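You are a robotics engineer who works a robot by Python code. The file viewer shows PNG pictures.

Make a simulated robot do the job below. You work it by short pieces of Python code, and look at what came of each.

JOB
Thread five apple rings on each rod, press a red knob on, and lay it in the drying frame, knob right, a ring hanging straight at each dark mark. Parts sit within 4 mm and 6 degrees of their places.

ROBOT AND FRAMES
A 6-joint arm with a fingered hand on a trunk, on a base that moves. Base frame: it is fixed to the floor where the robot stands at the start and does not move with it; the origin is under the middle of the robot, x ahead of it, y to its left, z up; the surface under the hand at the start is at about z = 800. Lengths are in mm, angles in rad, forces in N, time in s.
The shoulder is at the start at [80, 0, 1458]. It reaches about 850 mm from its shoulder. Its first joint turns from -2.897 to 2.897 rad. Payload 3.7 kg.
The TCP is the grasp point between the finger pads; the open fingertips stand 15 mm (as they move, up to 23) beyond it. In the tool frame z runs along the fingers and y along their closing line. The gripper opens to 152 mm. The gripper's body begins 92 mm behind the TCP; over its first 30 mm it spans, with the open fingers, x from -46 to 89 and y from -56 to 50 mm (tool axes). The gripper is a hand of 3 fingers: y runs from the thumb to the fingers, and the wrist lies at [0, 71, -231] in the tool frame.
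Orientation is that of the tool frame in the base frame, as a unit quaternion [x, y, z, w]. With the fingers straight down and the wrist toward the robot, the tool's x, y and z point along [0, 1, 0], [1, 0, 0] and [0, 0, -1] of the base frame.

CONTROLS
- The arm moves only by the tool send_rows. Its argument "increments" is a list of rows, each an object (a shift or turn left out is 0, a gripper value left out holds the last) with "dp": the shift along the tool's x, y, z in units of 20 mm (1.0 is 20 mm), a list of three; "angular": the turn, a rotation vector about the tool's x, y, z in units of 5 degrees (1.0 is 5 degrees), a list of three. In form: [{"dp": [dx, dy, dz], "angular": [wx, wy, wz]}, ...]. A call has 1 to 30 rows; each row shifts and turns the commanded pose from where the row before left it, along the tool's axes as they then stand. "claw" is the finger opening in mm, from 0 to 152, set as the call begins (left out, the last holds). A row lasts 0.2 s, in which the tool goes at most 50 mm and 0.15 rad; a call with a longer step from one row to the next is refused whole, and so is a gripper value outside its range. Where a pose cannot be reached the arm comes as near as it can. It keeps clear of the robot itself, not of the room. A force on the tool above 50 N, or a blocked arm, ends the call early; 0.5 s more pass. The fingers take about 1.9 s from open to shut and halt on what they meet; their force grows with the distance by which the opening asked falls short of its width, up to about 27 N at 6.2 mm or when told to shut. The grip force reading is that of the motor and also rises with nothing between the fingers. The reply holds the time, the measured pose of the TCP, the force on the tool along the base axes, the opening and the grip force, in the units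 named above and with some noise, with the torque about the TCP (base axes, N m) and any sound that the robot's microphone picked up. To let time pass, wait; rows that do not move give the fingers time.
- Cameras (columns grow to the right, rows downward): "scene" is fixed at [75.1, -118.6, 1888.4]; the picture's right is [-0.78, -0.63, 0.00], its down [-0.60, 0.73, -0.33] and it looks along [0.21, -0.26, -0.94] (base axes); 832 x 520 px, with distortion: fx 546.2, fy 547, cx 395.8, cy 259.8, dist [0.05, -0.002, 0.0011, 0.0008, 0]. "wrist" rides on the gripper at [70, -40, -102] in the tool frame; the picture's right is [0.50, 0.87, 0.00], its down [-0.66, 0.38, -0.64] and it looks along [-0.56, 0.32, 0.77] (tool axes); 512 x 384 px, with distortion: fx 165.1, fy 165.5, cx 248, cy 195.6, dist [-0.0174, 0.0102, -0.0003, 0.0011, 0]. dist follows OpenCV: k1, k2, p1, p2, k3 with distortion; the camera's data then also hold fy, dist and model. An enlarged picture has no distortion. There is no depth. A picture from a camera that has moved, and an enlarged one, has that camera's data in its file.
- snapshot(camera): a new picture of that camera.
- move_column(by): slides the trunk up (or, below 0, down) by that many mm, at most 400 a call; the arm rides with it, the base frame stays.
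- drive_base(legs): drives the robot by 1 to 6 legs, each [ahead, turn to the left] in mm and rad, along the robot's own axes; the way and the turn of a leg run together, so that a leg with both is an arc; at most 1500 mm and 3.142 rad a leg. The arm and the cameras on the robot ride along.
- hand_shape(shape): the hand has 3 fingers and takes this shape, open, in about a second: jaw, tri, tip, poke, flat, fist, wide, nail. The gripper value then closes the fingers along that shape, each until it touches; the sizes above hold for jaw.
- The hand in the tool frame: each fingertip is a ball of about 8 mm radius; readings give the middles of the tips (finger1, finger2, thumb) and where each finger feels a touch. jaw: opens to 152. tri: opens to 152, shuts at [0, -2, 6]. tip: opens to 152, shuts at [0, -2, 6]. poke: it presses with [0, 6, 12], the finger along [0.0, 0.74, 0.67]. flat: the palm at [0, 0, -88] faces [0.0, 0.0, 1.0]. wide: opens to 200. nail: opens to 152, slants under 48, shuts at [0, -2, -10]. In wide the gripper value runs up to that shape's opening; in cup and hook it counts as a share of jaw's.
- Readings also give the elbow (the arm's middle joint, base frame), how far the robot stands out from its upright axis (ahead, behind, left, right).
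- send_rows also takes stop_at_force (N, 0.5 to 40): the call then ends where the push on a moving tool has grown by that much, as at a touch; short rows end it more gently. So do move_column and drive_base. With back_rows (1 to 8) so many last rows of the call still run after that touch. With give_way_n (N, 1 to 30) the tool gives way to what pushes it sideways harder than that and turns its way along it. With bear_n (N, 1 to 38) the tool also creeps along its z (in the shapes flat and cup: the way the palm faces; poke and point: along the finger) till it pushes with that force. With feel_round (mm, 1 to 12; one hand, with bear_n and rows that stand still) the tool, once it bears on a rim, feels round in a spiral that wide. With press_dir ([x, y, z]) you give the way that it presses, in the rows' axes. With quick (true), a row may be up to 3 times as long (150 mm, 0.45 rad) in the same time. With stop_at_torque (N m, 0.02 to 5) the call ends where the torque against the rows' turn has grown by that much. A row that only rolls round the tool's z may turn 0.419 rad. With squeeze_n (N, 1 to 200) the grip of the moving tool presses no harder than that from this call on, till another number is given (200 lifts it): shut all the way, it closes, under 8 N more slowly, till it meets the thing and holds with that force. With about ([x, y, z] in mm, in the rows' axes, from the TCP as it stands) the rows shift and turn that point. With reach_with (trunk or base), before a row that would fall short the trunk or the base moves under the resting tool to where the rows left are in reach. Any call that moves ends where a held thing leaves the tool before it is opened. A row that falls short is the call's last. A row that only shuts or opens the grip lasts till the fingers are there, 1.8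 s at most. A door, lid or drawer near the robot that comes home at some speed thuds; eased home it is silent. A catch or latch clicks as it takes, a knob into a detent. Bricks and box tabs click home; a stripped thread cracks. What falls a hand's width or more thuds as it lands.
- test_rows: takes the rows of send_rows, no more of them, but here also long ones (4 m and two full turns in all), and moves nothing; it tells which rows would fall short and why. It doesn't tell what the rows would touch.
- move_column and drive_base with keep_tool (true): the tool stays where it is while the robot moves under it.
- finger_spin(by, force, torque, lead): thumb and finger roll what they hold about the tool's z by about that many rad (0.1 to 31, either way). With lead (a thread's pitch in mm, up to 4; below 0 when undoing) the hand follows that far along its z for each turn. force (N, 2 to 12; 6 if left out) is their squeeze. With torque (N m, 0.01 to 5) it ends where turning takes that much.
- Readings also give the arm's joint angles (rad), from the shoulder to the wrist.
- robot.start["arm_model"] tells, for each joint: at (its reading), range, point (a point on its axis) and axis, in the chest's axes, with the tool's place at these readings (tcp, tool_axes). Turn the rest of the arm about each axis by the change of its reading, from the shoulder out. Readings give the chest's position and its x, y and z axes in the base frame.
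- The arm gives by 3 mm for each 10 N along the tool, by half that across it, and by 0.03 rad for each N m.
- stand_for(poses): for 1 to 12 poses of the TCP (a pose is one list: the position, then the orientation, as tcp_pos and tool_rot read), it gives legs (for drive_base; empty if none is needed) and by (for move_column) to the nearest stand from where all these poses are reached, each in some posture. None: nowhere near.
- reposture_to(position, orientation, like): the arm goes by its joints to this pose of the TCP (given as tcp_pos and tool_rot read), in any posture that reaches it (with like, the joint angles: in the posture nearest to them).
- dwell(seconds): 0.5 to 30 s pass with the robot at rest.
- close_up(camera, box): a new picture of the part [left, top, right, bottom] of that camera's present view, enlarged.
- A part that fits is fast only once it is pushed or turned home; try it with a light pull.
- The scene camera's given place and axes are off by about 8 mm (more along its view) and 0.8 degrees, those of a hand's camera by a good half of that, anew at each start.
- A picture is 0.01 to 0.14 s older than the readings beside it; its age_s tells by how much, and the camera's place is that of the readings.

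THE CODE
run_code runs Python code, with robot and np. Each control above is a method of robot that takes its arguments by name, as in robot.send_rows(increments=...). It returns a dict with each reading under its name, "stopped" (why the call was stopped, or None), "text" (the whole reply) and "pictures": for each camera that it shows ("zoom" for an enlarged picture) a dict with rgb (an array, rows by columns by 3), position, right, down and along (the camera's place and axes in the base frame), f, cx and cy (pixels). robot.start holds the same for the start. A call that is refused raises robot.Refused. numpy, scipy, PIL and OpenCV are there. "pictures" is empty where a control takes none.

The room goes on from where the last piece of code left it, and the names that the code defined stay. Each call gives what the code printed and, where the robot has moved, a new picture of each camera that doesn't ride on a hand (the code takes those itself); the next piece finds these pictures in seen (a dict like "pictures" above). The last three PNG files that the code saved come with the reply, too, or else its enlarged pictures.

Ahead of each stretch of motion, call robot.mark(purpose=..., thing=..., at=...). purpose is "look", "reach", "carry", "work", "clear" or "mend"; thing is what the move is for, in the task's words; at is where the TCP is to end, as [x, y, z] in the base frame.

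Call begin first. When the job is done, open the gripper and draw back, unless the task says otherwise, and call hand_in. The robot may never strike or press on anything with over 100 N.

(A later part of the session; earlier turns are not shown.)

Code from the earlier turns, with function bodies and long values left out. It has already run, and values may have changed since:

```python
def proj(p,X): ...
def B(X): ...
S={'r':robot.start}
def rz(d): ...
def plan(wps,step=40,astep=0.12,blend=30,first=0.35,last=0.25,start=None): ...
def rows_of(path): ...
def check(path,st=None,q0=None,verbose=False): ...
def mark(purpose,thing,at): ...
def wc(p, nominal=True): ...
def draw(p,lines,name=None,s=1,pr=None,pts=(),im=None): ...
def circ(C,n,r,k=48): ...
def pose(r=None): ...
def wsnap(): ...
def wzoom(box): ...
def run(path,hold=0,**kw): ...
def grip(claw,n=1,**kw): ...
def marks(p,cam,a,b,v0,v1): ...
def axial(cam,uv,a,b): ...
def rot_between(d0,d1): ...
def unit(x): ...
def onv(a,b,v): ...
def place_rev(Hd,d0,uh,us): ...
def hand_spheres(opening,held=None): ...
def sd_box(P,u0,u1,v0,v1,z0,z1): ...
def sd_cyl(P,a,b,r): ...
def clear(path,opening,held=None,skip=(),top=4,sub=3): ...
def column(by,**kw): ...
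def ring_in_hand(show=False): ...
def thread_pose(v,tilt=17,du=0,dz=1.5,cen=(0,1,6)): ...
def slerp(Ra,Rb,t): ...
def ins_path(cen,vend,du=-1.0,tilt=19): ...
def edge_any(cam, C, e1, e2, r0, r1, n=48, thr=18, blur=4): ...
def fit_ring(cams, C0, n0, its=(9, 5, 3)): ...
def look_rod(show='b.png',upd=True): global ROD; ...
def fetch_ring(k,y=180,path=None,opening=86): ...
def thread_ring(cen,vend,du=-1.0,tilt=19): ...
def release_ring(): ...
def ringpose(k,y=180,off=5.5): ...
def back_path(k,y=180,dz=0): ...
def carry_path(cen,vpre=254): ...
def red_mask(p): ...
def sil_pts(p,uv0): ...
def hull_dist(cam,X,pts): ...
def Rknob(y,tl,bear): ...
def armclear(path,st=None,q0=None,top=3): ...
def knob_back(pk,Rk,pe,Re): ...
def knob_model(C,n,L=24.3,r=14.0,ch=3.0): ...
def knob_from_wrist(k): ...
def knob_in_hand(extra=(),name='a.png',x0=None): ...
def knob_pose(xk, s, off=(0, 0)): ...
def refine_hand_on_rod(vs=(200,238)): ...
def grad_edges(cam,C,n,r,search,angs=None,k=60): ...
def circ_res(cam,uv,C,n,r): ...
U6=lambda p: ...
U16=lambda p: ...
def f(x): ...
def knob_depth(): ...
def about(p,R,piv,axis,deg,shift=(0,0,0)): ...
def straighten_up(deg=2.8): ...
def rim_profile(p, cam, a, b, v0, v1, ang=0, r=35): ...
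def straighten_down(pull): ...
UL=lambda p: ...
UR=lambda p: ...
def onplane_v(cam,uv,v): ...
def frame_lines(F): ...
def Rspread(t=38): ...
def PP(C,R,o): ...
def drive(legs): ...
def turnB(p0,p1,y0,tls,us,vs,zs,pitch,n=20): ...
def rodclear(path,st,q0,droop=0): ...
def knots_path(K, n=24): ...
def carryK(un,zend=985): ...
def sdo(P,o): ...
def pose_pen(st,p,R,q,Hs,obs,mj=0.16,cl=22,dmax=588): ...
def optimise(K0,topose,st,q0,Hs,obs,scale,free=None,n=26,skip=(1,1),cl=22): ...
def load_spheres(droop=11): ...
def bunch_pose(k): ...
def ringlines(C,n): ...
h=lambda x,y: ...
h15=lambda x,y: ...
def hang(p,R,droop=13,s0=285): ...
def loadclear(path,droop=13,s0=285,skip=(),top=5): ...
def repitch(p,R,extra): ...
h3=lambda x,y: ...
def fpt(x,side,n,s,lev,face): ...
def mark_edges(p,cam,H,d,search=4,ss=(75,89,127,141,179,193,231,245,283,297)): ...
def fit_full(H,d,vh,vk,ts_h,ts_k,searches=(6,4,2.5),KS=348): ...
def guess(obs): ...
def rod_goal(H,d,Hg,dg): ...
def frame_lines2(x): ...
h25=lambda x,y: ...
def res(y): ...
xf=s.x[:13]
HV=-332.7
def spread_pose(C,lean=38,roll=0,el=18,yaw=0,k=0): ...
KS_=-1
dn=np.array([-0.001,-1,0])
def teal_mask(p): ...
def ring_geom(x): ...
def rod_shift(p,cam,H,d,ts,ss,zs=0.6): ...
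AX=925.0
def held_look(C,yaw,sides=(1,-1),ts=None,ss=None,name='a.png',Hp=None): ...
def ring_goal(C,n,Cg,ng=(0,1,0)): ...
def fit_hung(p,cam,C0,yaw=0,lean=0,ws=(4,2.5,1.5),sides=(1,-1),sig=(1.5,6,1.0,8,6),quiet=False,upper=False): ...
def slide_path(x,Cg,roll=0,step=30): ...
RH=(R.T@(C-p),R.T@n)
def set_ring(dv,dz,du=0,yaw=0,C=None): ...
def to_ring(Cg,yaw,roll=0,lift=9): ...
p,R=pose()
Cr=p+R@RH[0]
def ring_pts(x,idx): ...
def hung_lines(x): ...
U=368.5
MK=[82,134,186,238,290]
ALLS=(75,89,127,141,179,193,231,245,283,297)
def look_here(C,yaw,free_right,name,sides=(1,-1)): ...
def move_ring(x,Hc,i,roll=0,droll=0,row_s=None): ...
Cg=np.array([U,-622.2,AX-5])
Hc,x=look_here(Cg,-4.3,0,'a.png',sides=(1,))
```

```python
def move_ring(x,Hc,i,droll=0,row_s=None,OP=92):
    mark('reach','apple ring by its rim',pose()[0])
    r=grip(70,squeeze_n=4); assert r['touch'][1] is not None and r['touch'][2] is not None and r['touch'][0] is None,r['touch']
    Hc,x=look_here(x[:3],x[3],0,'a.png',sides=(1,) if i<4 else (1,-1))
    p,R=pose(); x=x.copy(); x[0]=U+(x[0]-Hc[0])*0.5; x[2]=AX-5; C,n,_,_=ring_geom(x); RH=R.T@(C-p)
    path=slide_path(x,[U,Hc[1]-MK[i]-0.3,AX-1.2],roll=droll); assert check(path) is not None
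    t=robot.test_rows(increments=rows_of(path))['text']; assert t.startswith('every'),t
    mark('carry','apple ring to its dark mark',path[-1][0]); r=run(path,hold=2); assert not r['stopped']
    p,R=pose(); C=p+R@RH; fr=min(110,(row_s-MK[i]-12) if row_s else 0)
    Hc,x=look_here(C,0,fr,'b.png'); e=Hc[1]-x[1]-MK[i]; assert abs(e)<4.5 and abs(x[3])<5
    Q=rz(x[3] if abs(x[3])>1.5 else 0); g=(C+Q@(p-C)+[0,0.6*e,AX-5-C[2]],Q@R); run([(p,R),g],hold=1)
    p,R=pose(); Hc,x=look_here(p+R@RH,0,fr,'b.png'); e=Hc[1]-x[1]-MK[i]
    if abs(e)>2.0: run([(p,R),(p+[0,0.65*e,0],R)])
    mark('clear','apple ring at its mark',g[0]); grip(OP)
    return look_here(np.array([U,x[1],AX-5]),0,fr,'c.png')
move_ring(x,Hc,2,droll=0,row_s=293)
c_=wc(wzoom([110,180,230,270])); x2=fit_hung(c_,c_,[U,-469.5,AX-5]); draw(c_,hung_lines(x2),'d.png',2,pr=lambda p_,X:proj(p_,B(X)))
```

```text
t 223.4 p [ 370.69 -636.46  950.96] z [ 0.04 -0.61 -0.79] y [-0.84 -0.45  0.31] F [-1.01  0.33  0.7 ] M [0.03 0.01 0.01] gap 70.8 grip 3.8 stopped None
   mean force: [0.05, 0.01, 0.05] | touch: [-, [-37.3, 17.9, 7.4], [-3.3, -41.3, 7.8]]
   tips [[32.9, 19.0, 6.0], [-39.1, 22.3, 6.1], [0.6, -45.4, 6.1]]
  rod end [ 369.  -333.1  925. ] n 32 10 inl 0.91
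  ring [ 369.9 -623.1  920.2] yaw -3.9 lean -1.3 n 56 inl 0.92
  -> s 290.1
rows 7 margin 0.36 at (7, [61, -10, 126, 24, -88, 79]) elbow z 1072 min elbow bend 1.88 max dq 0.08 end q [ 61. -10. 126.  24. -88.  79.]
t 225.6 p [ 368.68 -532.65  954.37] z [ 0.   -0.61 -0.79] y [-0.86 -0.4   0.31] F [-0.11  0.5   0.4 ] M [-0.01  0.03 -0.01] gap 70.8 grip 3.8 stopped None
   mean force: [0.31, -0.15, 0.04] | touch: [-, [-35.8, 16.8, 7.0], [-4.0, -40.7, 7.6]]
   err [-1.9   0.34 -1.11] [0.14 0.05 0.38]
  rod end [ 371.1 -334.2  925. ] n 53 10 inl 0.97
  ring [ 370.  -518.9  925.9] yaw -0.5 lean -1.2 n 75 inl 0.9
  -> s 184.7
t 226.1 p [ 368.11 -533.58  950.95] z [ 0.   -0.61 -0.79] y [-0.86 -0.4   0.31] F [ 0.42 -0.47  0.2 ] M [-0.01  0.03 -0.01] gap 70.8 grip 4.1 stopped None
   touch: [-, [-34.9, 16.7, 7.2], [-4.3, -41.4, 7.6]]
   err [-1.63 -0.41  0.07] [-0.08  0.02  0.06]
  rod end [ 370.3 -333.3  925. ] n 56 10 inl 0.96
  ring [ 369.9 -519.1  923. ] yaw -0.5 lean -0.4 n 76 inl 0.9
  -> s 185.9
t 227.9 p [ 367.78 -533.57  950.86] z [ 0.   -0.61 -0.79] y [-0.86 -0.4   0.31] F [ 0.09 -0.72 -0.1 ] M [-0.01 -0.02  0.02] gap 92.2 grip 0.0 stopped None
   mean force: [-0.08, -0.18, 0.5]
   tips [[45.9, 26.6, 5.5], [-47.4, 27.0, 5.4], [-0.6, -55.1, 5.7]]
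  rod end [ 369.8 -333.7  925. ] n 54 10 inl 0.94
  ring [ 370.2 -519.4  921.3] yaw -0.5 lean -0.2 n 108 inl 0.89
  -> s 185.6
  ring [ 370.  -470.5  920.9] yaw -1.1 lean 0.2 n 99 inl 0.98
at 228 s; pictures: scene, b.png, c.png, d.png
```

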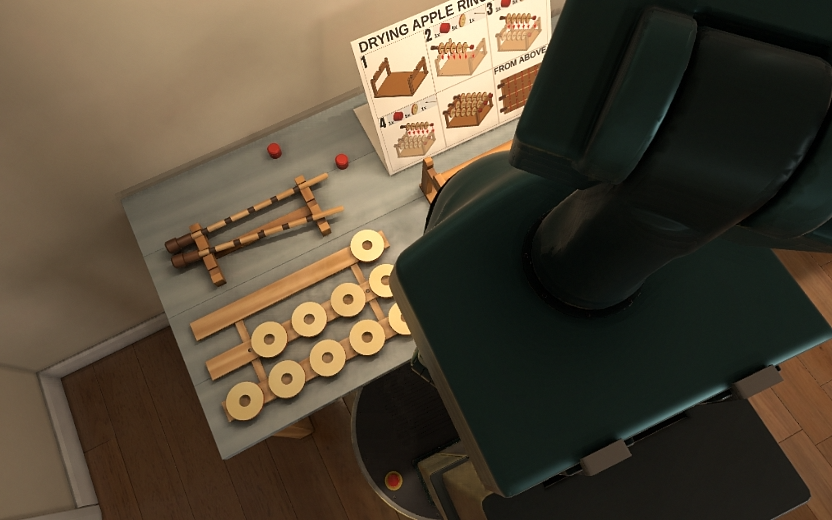

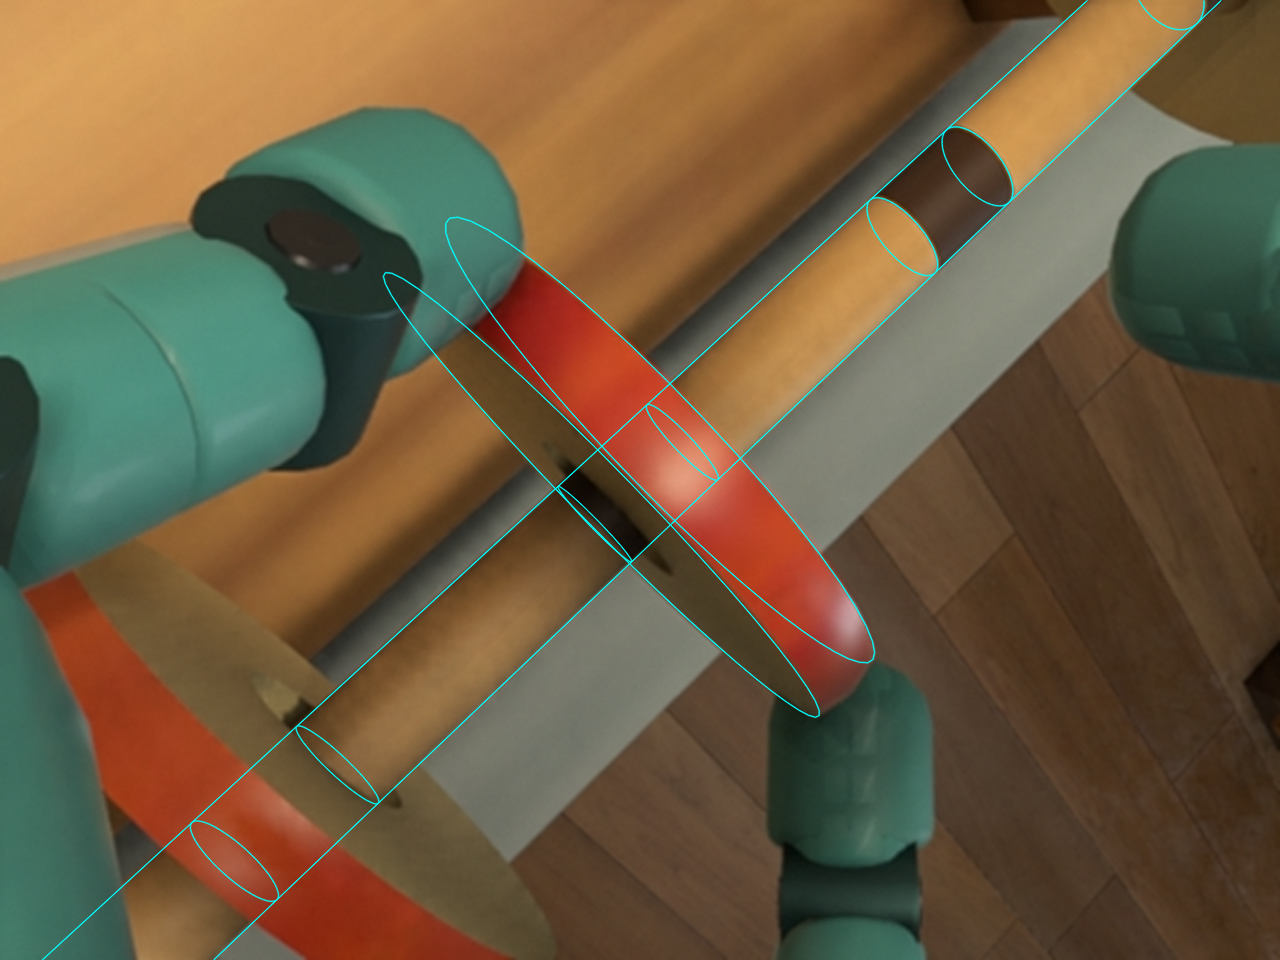

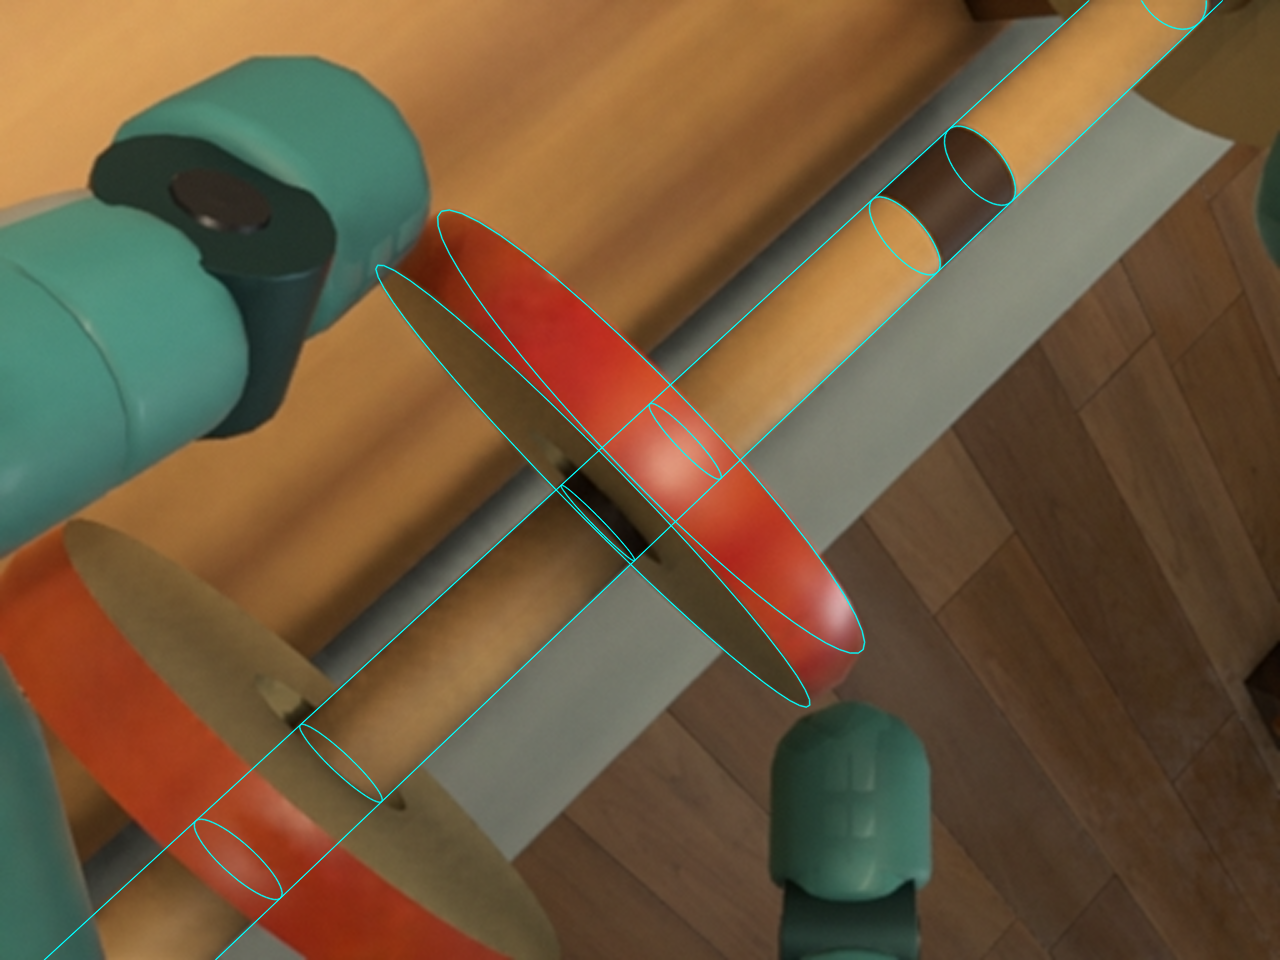

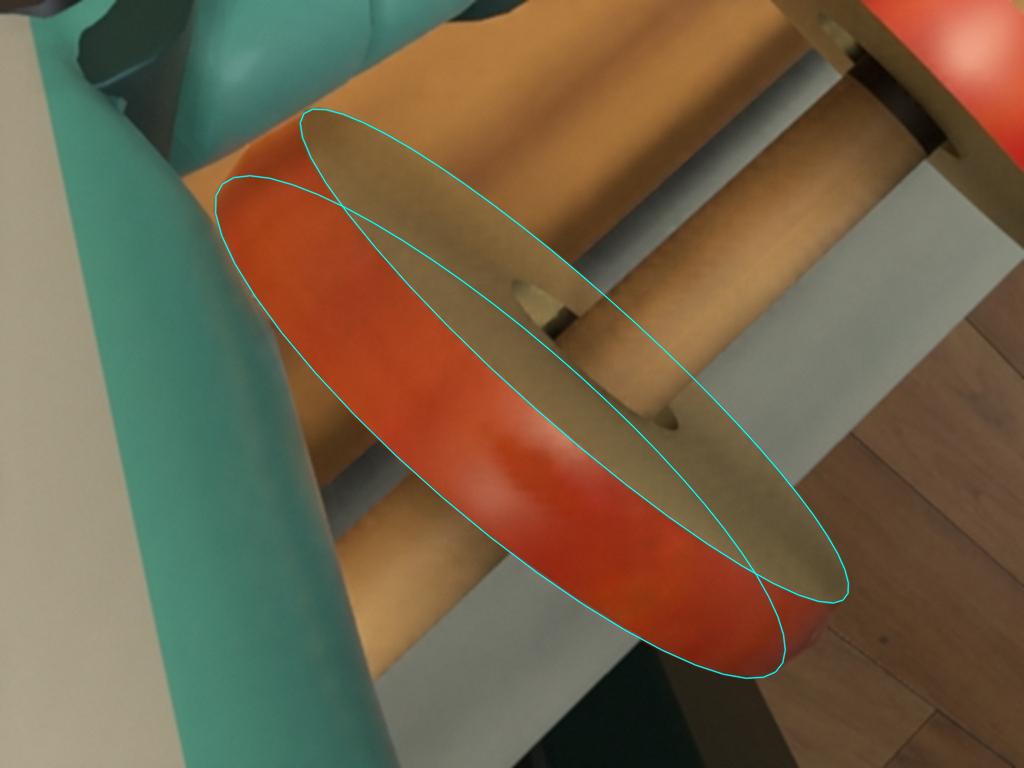

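```python
Cg=np.array([U+0.5,-470.0,AX-5])
p,R=pose(); g=spread_pose(Cg,yaw=1.0,roll=2,k=KS_)
mark('mend','second apple ring, 2.7 mm off its mark',g[0])
run(plan([(p+[0,8,6],R),(g[0]+[0,-8,6],g[1]),g],step=25,blend=6,first=0.4,last=0.3),hold=1)
r=grip(70,squeeze_n=4); print(r['touch'])
Hc,x=look_here(Cg,-1,40,'a.png'); e=Hc[1]-x[1]-134
p,R=pose(); run([(p,R),(p+[0,0.7*e,0.5],R)],hold=1)
Hc,x=look_here(x[:3]*[1,1,0]+[0,0.7*e,AX-5],-1,40,'b.png')
```

```text
t 229.4 p [ 370.35 -483.89  951.46] z [-0.01 -0.62 -0.79] y [-0.85 -0.4   0.33] F [0.06 1.12 0.5 ] M [ 0.   -0.01  0.01] gap 92.2 grip 0.0 stopped None
   err [0.04 0.38 0.62] [-0.22 -0.33 -0.2 ]
t 230.7 p [ 370.35 -483.67  951.79] z [-0.01 -0.62 -0.79] y [-0.85 -0.41  0.33] F [-0.71  0.13  0.7 ] M [-0.01  0.02  0.01] gap 70.0 grip 3.3 stopped None
   mean force: [-0.19, -0.06, 0.65] | touch: [-, [-35.0, 16.0, 7.5], [-3.4, -41.5, 7.4]]
   tips [[33.2, 18.4, 5.8], [-38.7, 22.6, 7.0], [-0.6, -43.6, 6.4]]
[None, [-35.0, 16.0, 7.5], [-3.4, -41.5, 7.4]]
  rod end [ 370.2 -332.7  925. ] n 30 0 inl 0.91
  ring [ 373.  -472.2  922.4] yaw -1.4 lean -1.8 n 68 inl 0.96
  -> s 139.5
t 232.0 p [ 370.54 -479.83  952.54] z [-0.01 -0.62 -0.79] y [-0.85 -0.41  0.33] F [-0.8   0.09  1.  ] M [-0.02  0.01  0.01] gap 68.3 grip 2.3 stopped None
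   touch: [-, [-33.9, 14.5, 6.6], [-2.4, -40.7, 6.0]]
   err [ 0.53 -0.09  0.74] [ 0.   -0.02 -0.  ]
  rod end [ 370.5 -332.7  925. ] n 30 0 inl 0.88
  ring [ 373.5 -468.3  921.8] yaw -1.6 lean -1.0 n 67 inl 0.9
  -> s 135.6
at 232 s; pictures: scene, a.png, b.png
```

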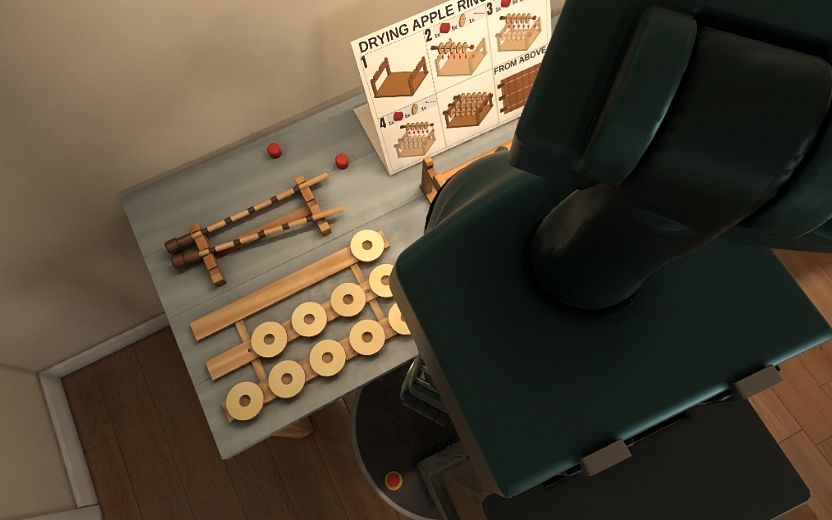

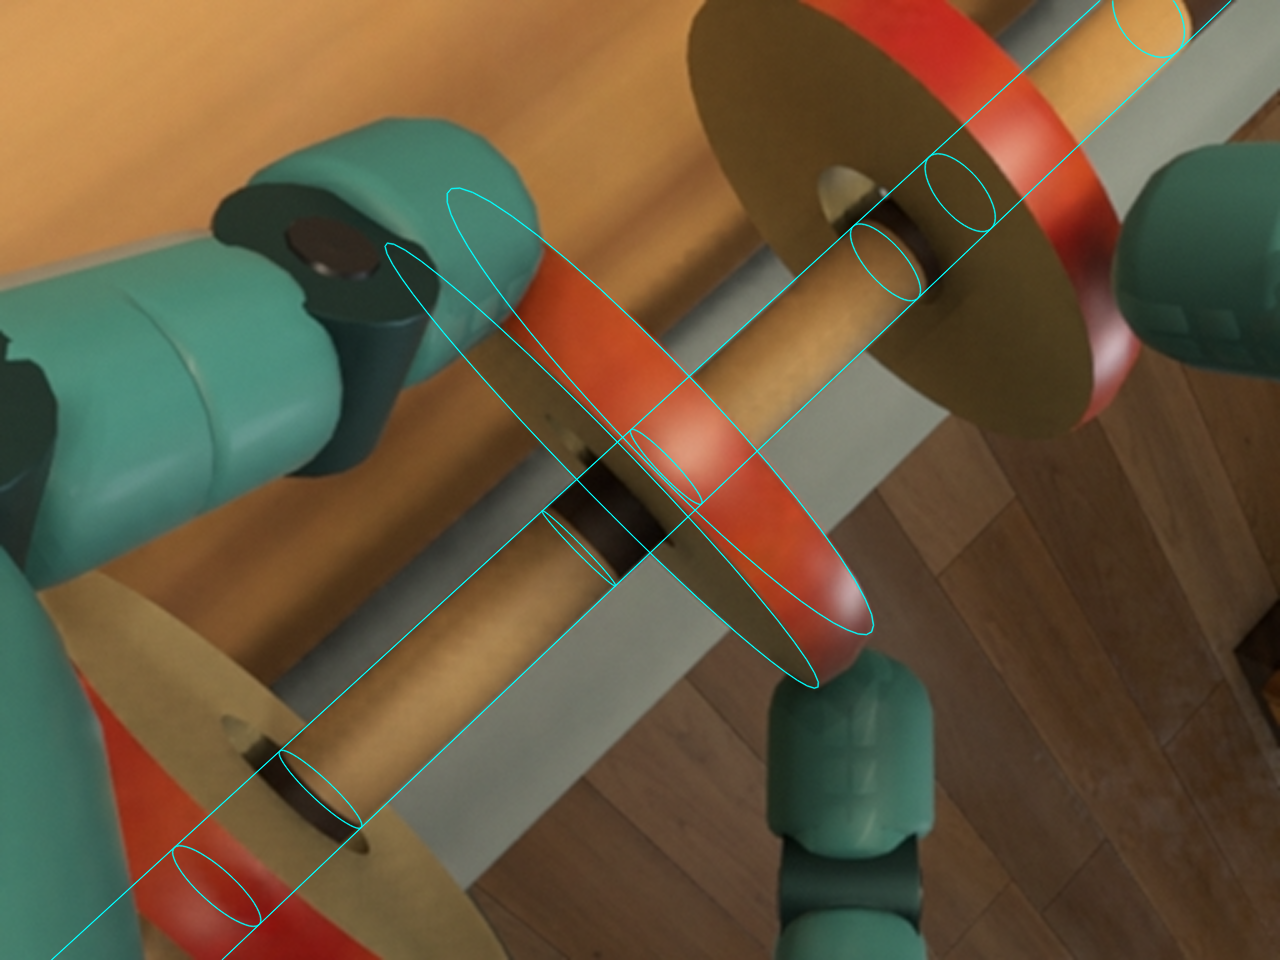

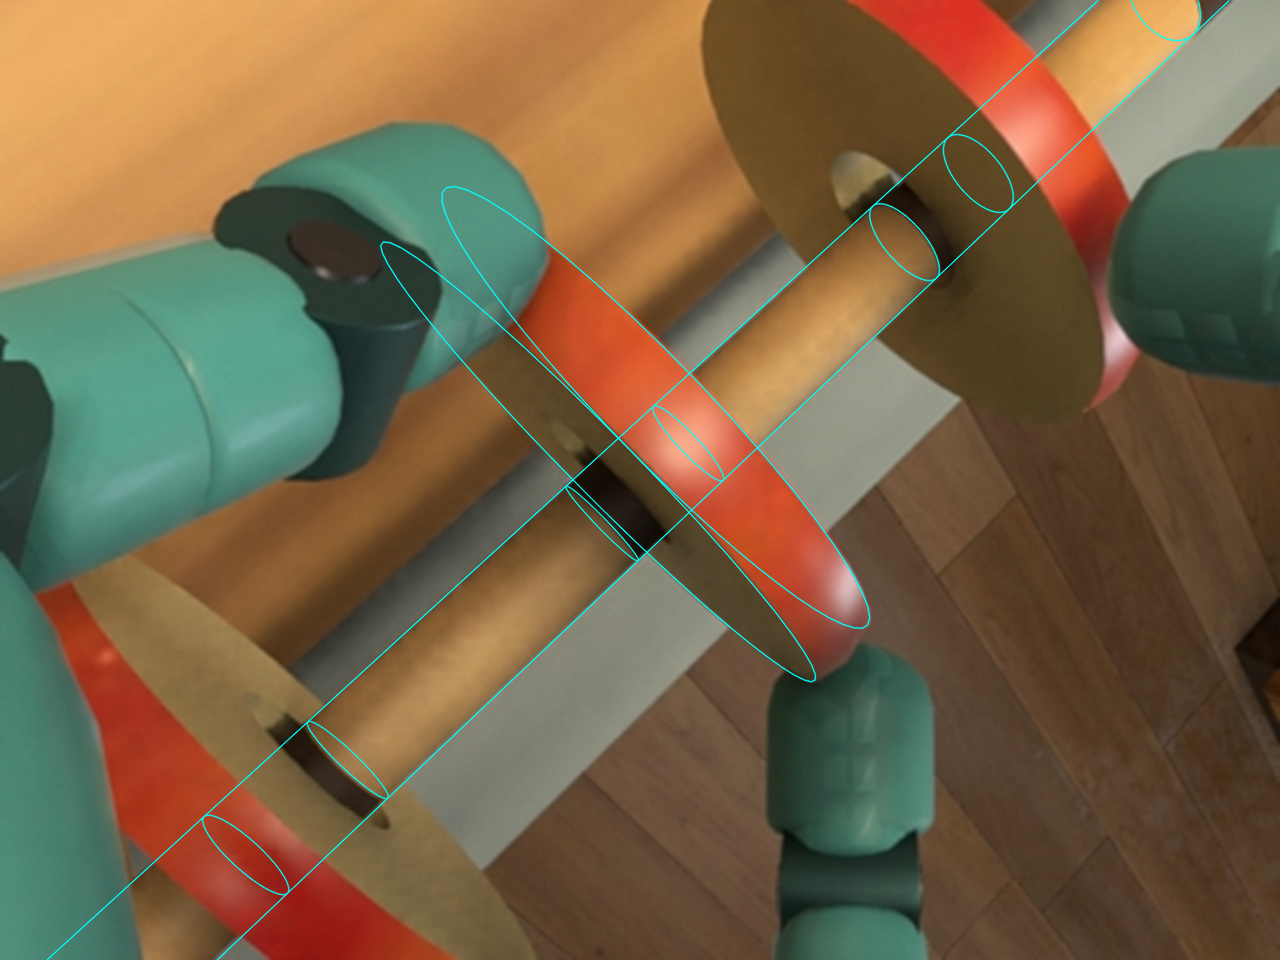

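```python
def look_here(C,yaw,free_right,name,sides=(1,-1)):
    s0=HV-C[1]
    ts=[t for t in np.arange(58,345,3.) if min(abs(t-e) for e in ALLS)>2 and (s0-38<t<s0-12 or s0+20<t<s0+free_right)]
    ss=[e for e in ALLS if s0-(60 if free_right<30 else 47)<e<s0-12 or s0+18<e<s0+free_right+6]
    if free_right<30: ts+=list(np.arange(326,345,3.))
    Hc,x=held_look(C,yaw,sides=sides,ts=np.array(ts),ss=ss,name=name,Hp=np.array([U,HV,AX])); print('  -> s',round(Hc[1]-x[1],1)); return Hc,x
HV=-333.4; U=369.3
mark('clear','second apple ring',pose()[0]); grip(92)
Hc,x=look_here(np.array([U,-468.0,AX-5]),-1,42,'b.png')
if abs(Hc[1]-x[1]-134)<2:
    Cg=np.array([U,HV-298.5,AX-5]); r=to_ring(Cg,-3.5); Hc,x=look_here(Cg,-3.5,0,'a.png',sides=(1,))
```

```text
t 233.3 p [ 370.66 -479.88  952.61] z [-0.01 -0.62 -0.79] y [-0.85 -0.41  0.33] F [-0.38  0.38 -0.2 ] M [ 0.02 -0.02  0.  ] gap 90.3 grip 0.0 stopped None
   mean force: [-0.04, 0.04, 0.54]
   tips [[46.0, 28.0, 5.7], [-46.1, 26.7, 6.1], [0.5, -53.7, 5.8]]
  rod end [ 369.5 -332.6  925. ] n 32 10 inl 0.89
  ring [ 369.4 -468.3  920.5] yaw -1.0 lean 0.0 n 101 inl 0.99
  -> s 135.7
rows 8 margin 0.26 at (1, [54, -16, 132, 20, -86, 84]) elbow z 1072 min elbow bend 1.85 max dq 0.10 end q [ 71.   8. 106.  30. -91.  67.]
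t 235.7 p [ 370.2  -645.59  951.24] z [ 0.04 -0.61 -0.79] y [-0.84 -0.45  0.31] F [-0.05 -0.89  0.3 ] M [0.   0.   0.01] gap 90.6 grip 0.0 stopped None
   err [ 0.12  0.95 -0.04] [0.19 0.09 0.1 ]
  rod end [ 368.5 -333.8  925. ] n 30 10 inl 0.84
  ring [ 368.6 -632.3  920.4] yaw -3.0 lean 0.3 n 73 inl 0.92
  -> s 298.5
at 236 s; pictures: scene, b.png, a.png
```

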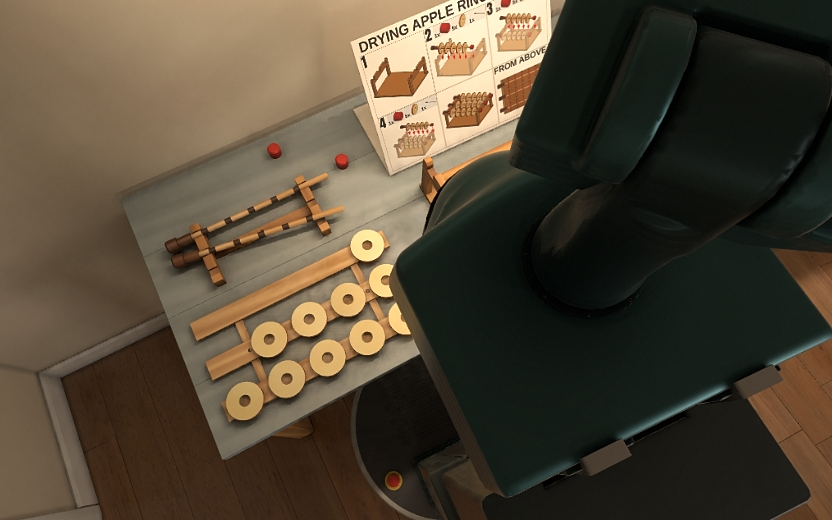

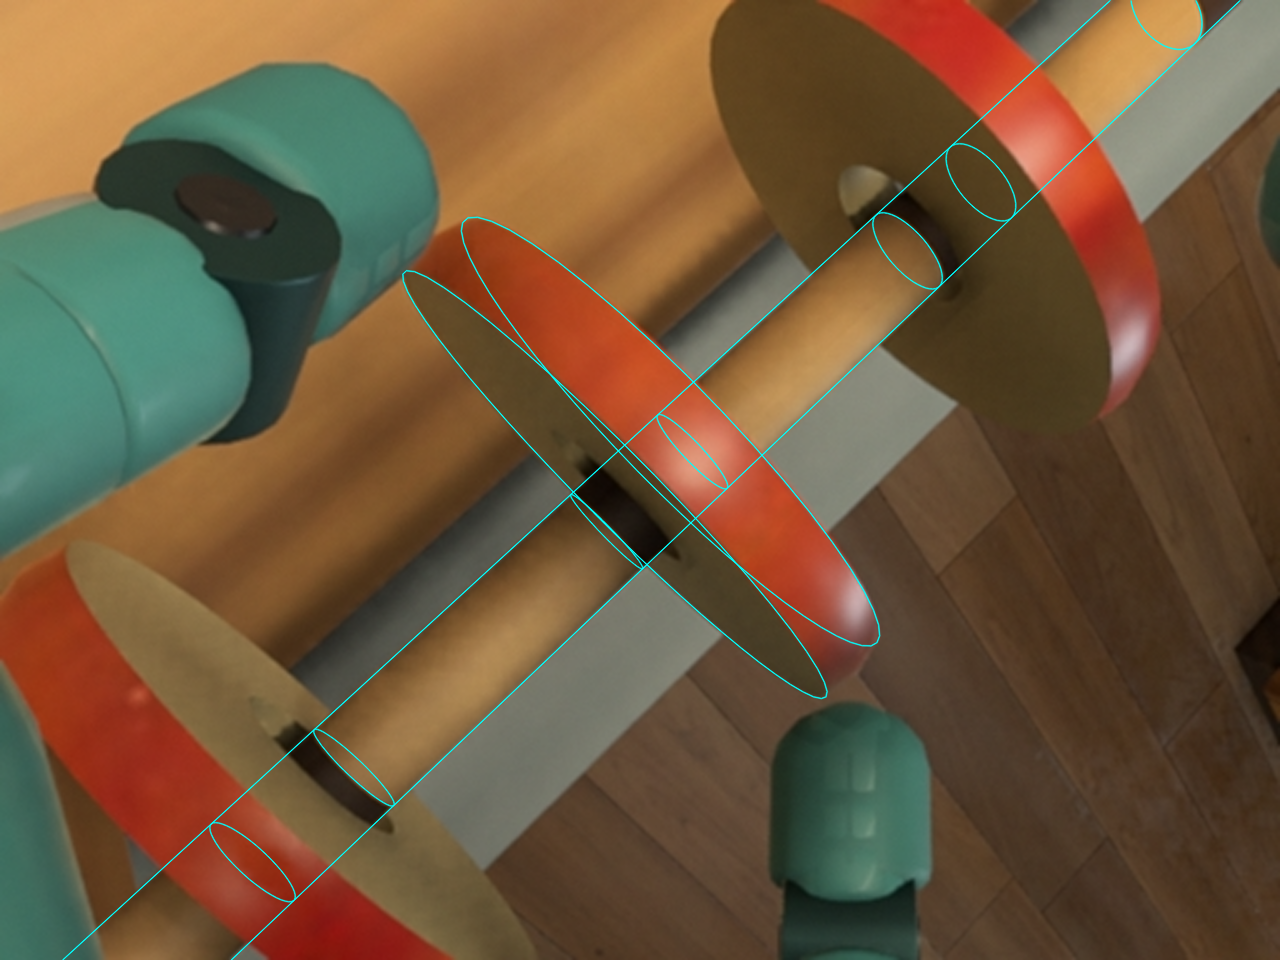

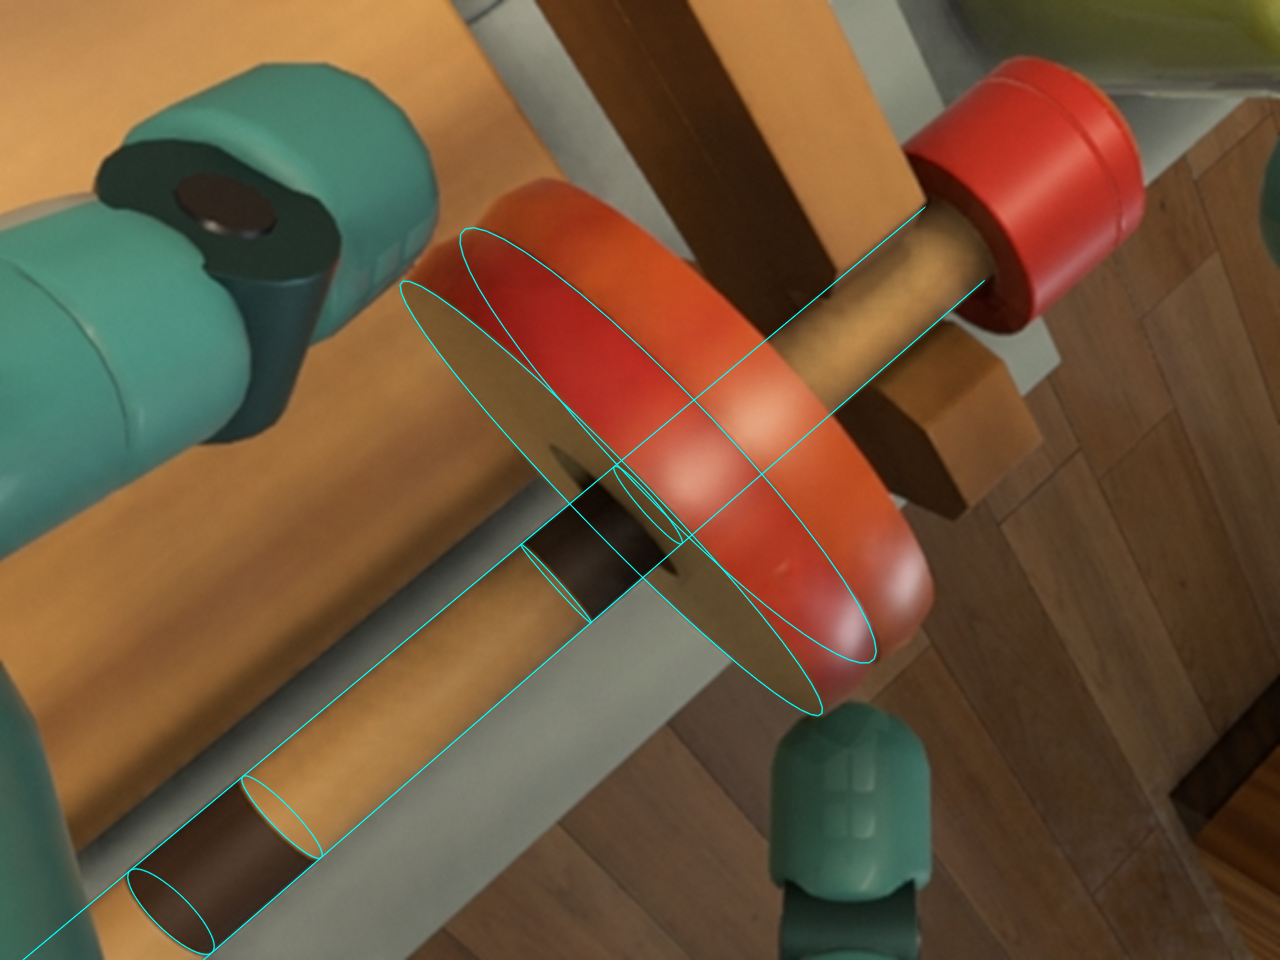

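```python
Hc,x=move_ring(x,Hc,3,row_s=303)
if abs(Hc[1]-x[1]-238)<2.1:
    Cg=np.array([U,HV-307.6,AX-5]); r=to_ring(Cg,-3.0,lift=5); Hc,x=look_here(Cg,-3.0,0,'a.png')
```

```text
t 236.9 p [ 370.21 -645.33  951.19] z [ 0.04 -0.61 -0.79] y [-0.84 -0.45  0.31] F [-0.11  0.5   0.3 ] M [ 0.   -0.01  0.01] gap 71.7 grip 4.0 stopped None
   mean force: [-0.05, 0.14, 0.04] | touch: [-, [-37.0, 17.8, 6.7], [-4.1, -41.0, 7.9]]
   tips [[34.4, 21.2, 5.9], [-38.6, 22.6, 6.3], [-0.7, -44.9, 6.1]]
  rod end [ 369.2 -333.8  926.1] n 30 10 inl 0.95
  ring [ 369.3 -633.1  920.3] yaw -3.5 lean -0.9 n 55 inl 0.92
  -> s 299.3
rows 5 margin 0.40 at (1, [71, 7, 107, 30, -92, 68]) elbow z 1073 min elbow bend 1.85 max dq 0.08 end q [ 66.  -2. 118.  26. -90.  75.]
t 238.4 p [ 369.58 -585.03  954.64] z [-0.   -0.62 -0.79] y [-0.86 -0.4   0.31] F [ 0.   -0.76 -0.6 ] M [-0.    0.03  0.  ] gap 71.2 grip 4.2 stopped None
   mean force: [0.29, -0.22, -0.21] | touch: [-, [-36.5, 17.4, 7.8], [-3.4, -40.9, 8.2]]
   err [ 0.42 -1.79 -1.01] [-0.32  0.07  0.05]
  rod end [ 369.3 -332.5  925. ] n 38 15 inl 0.91
  ring [ 370.1 -572.9  924.1] yaw 0.1 lean -1.1 n 74 inl 0.92
  -> s 240.4
t 239.1 p [ 369.64 -583.73  951.19] z [-0.   -0.62 -0.79] y [-0.86 -0.4   0.31] F [ 0.16 -0.37  0.7 ] M [ 0.05 -0.02  0.02] gap 71.2 grip 4.1 stopped None
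   touch: [-, [-36.8, 17.0, 6.6], [-4.2, -41.3, 8.3]]
   err [ 0.17 -0.34 -0.21] [ 0.02  0.   -0.03]
  rod end [ 369.3 -333.5  925. ] n 38 15 inl 0.89
  ring [ 370.6 -571.4  921.7] yaw -0.0 lean -0.4 n 74 inl 0.86
  -> s 237.9
t 240.3 p [ 369.57 -583.77  950.98] z [-0.   -0.62 -0.79] y [-0.86 -0.4   0.31] F [0.6  0.37 0.6 ] M [ 0.02 -0.02 -0.01] gap 91.2 grip 0.0 stopped None
   mean force: [-0.1, -0.22, 0.64]
   tips [[46.1, 27.1, 5.6], [-47.5, 26.9, 6.7], [0.4, -54.1, 5.9]]
  rod end [ 369.  -333.9  925. ] n 38 15 inl 0.91
  ring [ 369.4 -571.3  921. ] yaw -0.1 lean -0.2 n 102 inl 0.93
  -> s 237.4
rows 5 margin 0.41 at (3, [70, 6, 109, 29, -92, 70]) elbow z 1073 min elbow bend 1.82 max dq 0.08 end q [ 71.   9. 104.  30. -91.  67.]
t 241.7 p [ 369.71 -654.98  951.1 ] z [ 0.03 -0.62 -0.79] y [-0.84 -0.44  0.31] F [0.56 0.46 0.1 ] M [-0.01 -0.04  0.  ] gap 91.8 grip 0.0 stopped None
   err [-0.94  0.14 -0.45] [-0.01  0.23 -0.21]
  rod end [ 369.3 -333.2  925. ] n 28 5 inl 0.89
  ring [ 369.9 -641.4  921.6] yaw -3.3 lean -0.9 n 102 inl 0.9
  -> s 308.2
at 242 s; pictures: scene, b.png, c.png, a.png
```

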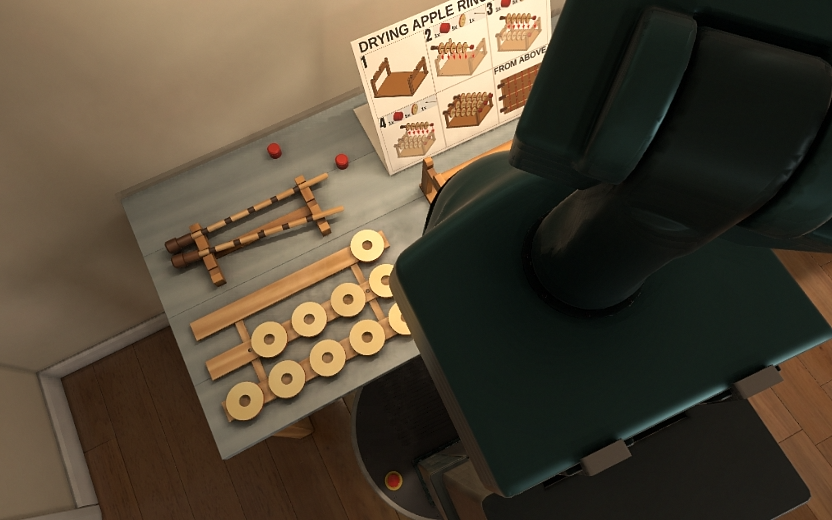

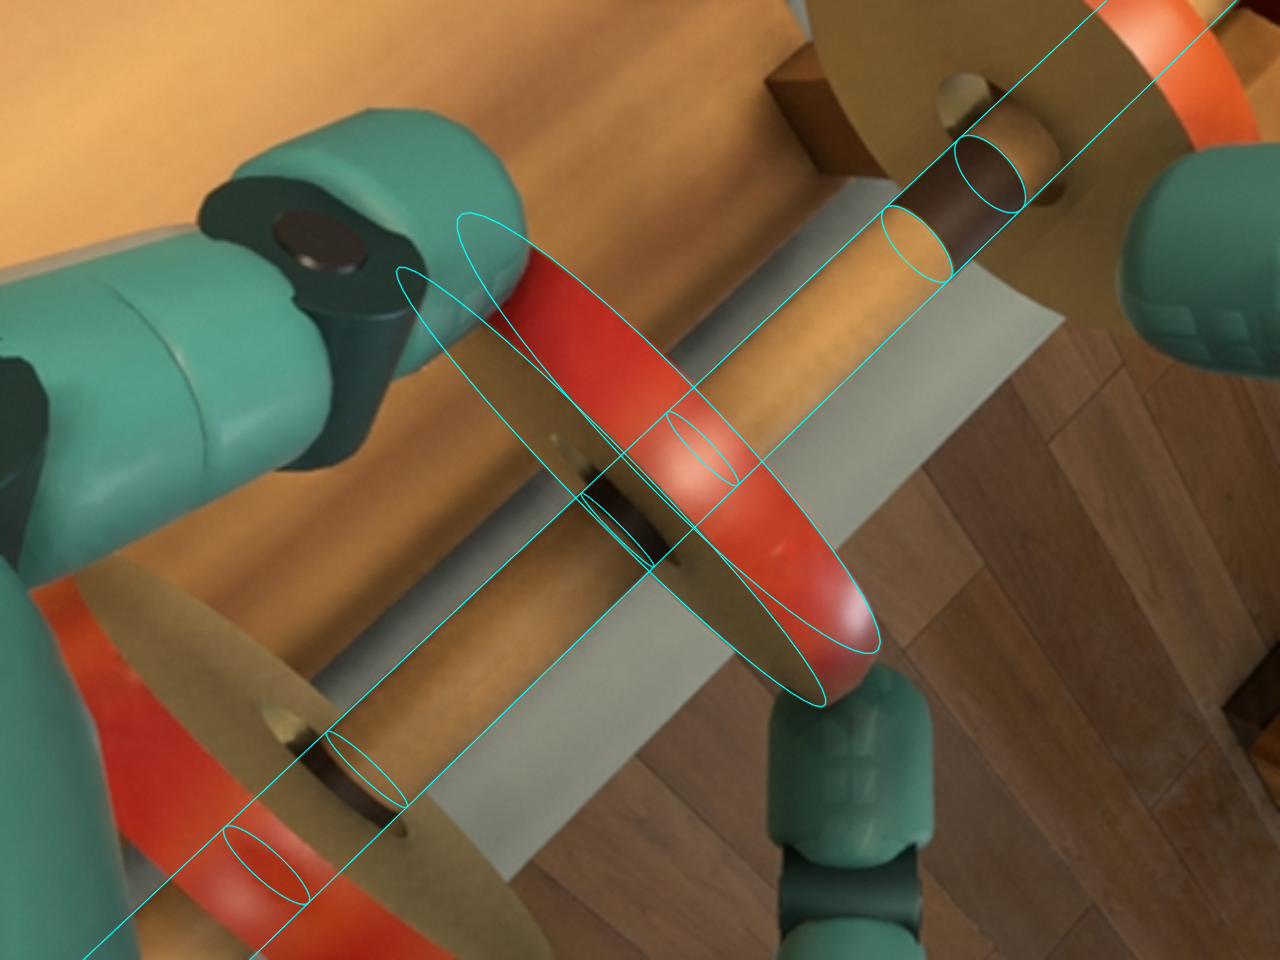

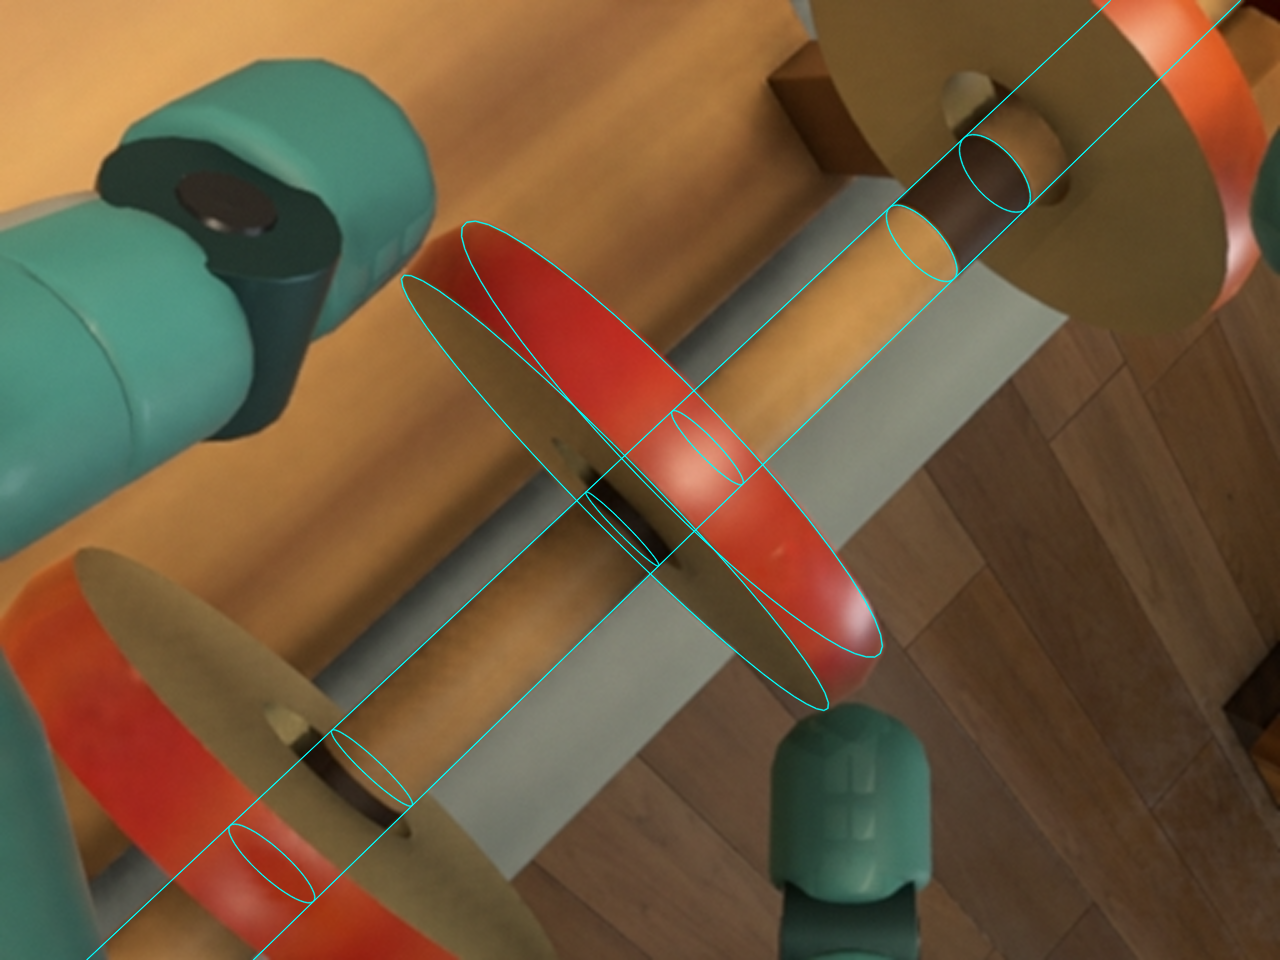

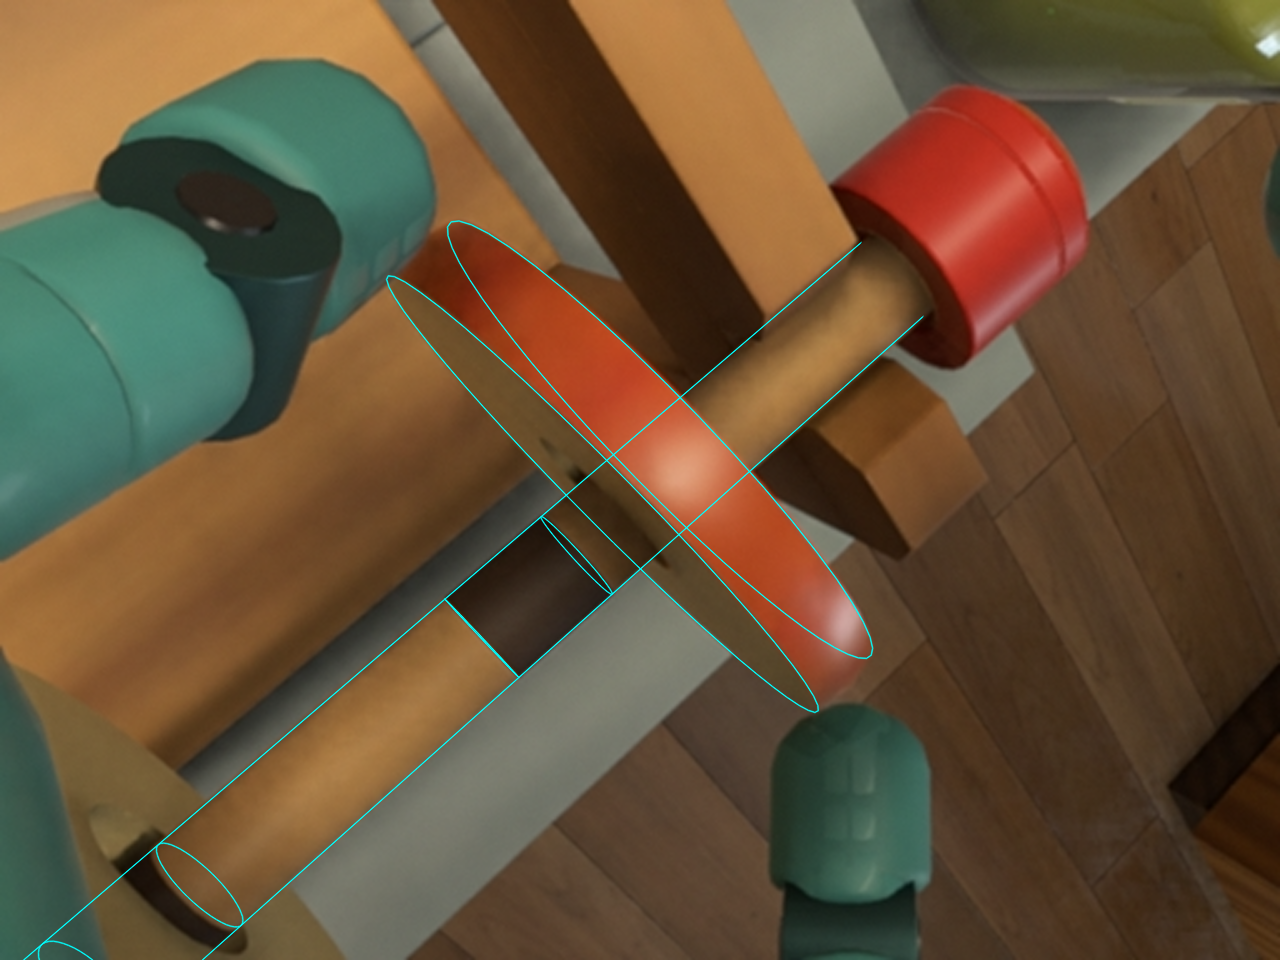

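```python
Hc,x=move_ring(x,Hc,4)
wk=wzoom([225,95,325,170]); draw(wk,frame_lines2(xf)+[circ(Hc+dn*s_,dn,r_) for s_,r_ in ((349,14),(370.3,14))],'d.png',2.5)
```

```text
t 243.1 p [ 369.47 -654.93  950.98] z [ 0.03 -0.62 -0.79] y [-0.84 -0.43  0.31] F [ 0.16  0.39 -0.6 ] M [0.   0.02 0.02] gap 71.7 grip 3.8 stopped None
   mean force: [0.01, 0.05, 0.05] | touch: [-, [-36.7, 17.2, 6.9], [-3.7, -41.1, 6.8]]
   tips [[33.0, 19.3, 5.1], [-38.7, 22.9, 6.6], [-0.5, -46.1, 6.1]]
  rod end [ 369.  -333.4  925. ] n 28 5 inl 0.86
  ring [ 371.8 -641.3  925.3] yaw -2.9 lean 0.5 n 72 inl 0.9
  -> s 307.9
rows 3 margin 0.42 at (1, [71, 9, 105, 29, -91, 68]) elbow z 1079 min elbow bend 1.82 max dq 0.05 end q [ 70.   6. 109.  27. -90.  72.]
t 244.2 p [ 367.41 -636.67  954.37] z [-0.   -0.62 -0.79] y [-0.87 -0.39  0.31] F [0.9  0.93 0.5 ] M [-0.02 -0.04  0.04] gap 71.6 grip 3.2 stopped None
   mean force: [0.19, -0.17, -0.11] | touch: [-, [-36.9, 17.3, 7.1], [-4.1, -41.5, 7.0]]
   err [ 0.04  1.56 -1.17] [-0.02 -0.09  0.07]
  rod end [ 368.9 -333.4  925. ] n 32 5 inl 0.88
  ring [ 369.8 -623.3  928.2] yaw -0.1 lean 0.5 n 68 inl 0.92
  -> s 289.9
t 244.7 p [ 367.57 -636.59  950.99] z [-0.   -0.62 -0.79] y [-0.86 -0.39  0.31] F [-0.46  0.56 -0.2 ] M [ 0.   -0.01 -0.01] gap 71.6 grip 4.0 stopped None
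   touch: [-, [-36.6, 17.0, 6.7], [-3.5, -40.3, 6.8]]
   err [0.44 0.35 0.04] [0.01 0.05 0.06]
  rod end [ 368.9 -333.3  925. ] n 32 5 inl 0.88
  ring [ 369.9 -623.3  924.5] yaw -0.1 lean 0.6 n 67 inl 0.96
  -> s 290.0
t 245.9 p [ 367.61 -636.44  950.99] z [-0.   -0.62 -0.79] y [-0.86 -0.39  0.31] F [-0.24 -0.21 -0.2 ] M [ 0.01 -0.02  0.02] gap 91.2 grip 0.1 stopped None
   mean force: [0.17, -0.1, 0.11]
   tips [[45.6, 25.6, 5.9], [-46.7, 26.7, 5.8], [0.1, -55.3, 6.0]]
  rod end [ 369.  -333.3  925. ] n 32 5 inl 0.85
  ring [ 369.1 -623.6  920.8] yaw 0.2 lean -0.3 n 95 inl 0.92
  -> s 290.3
at 246 s; pictures: scene, b.png, c.png, d.png
```

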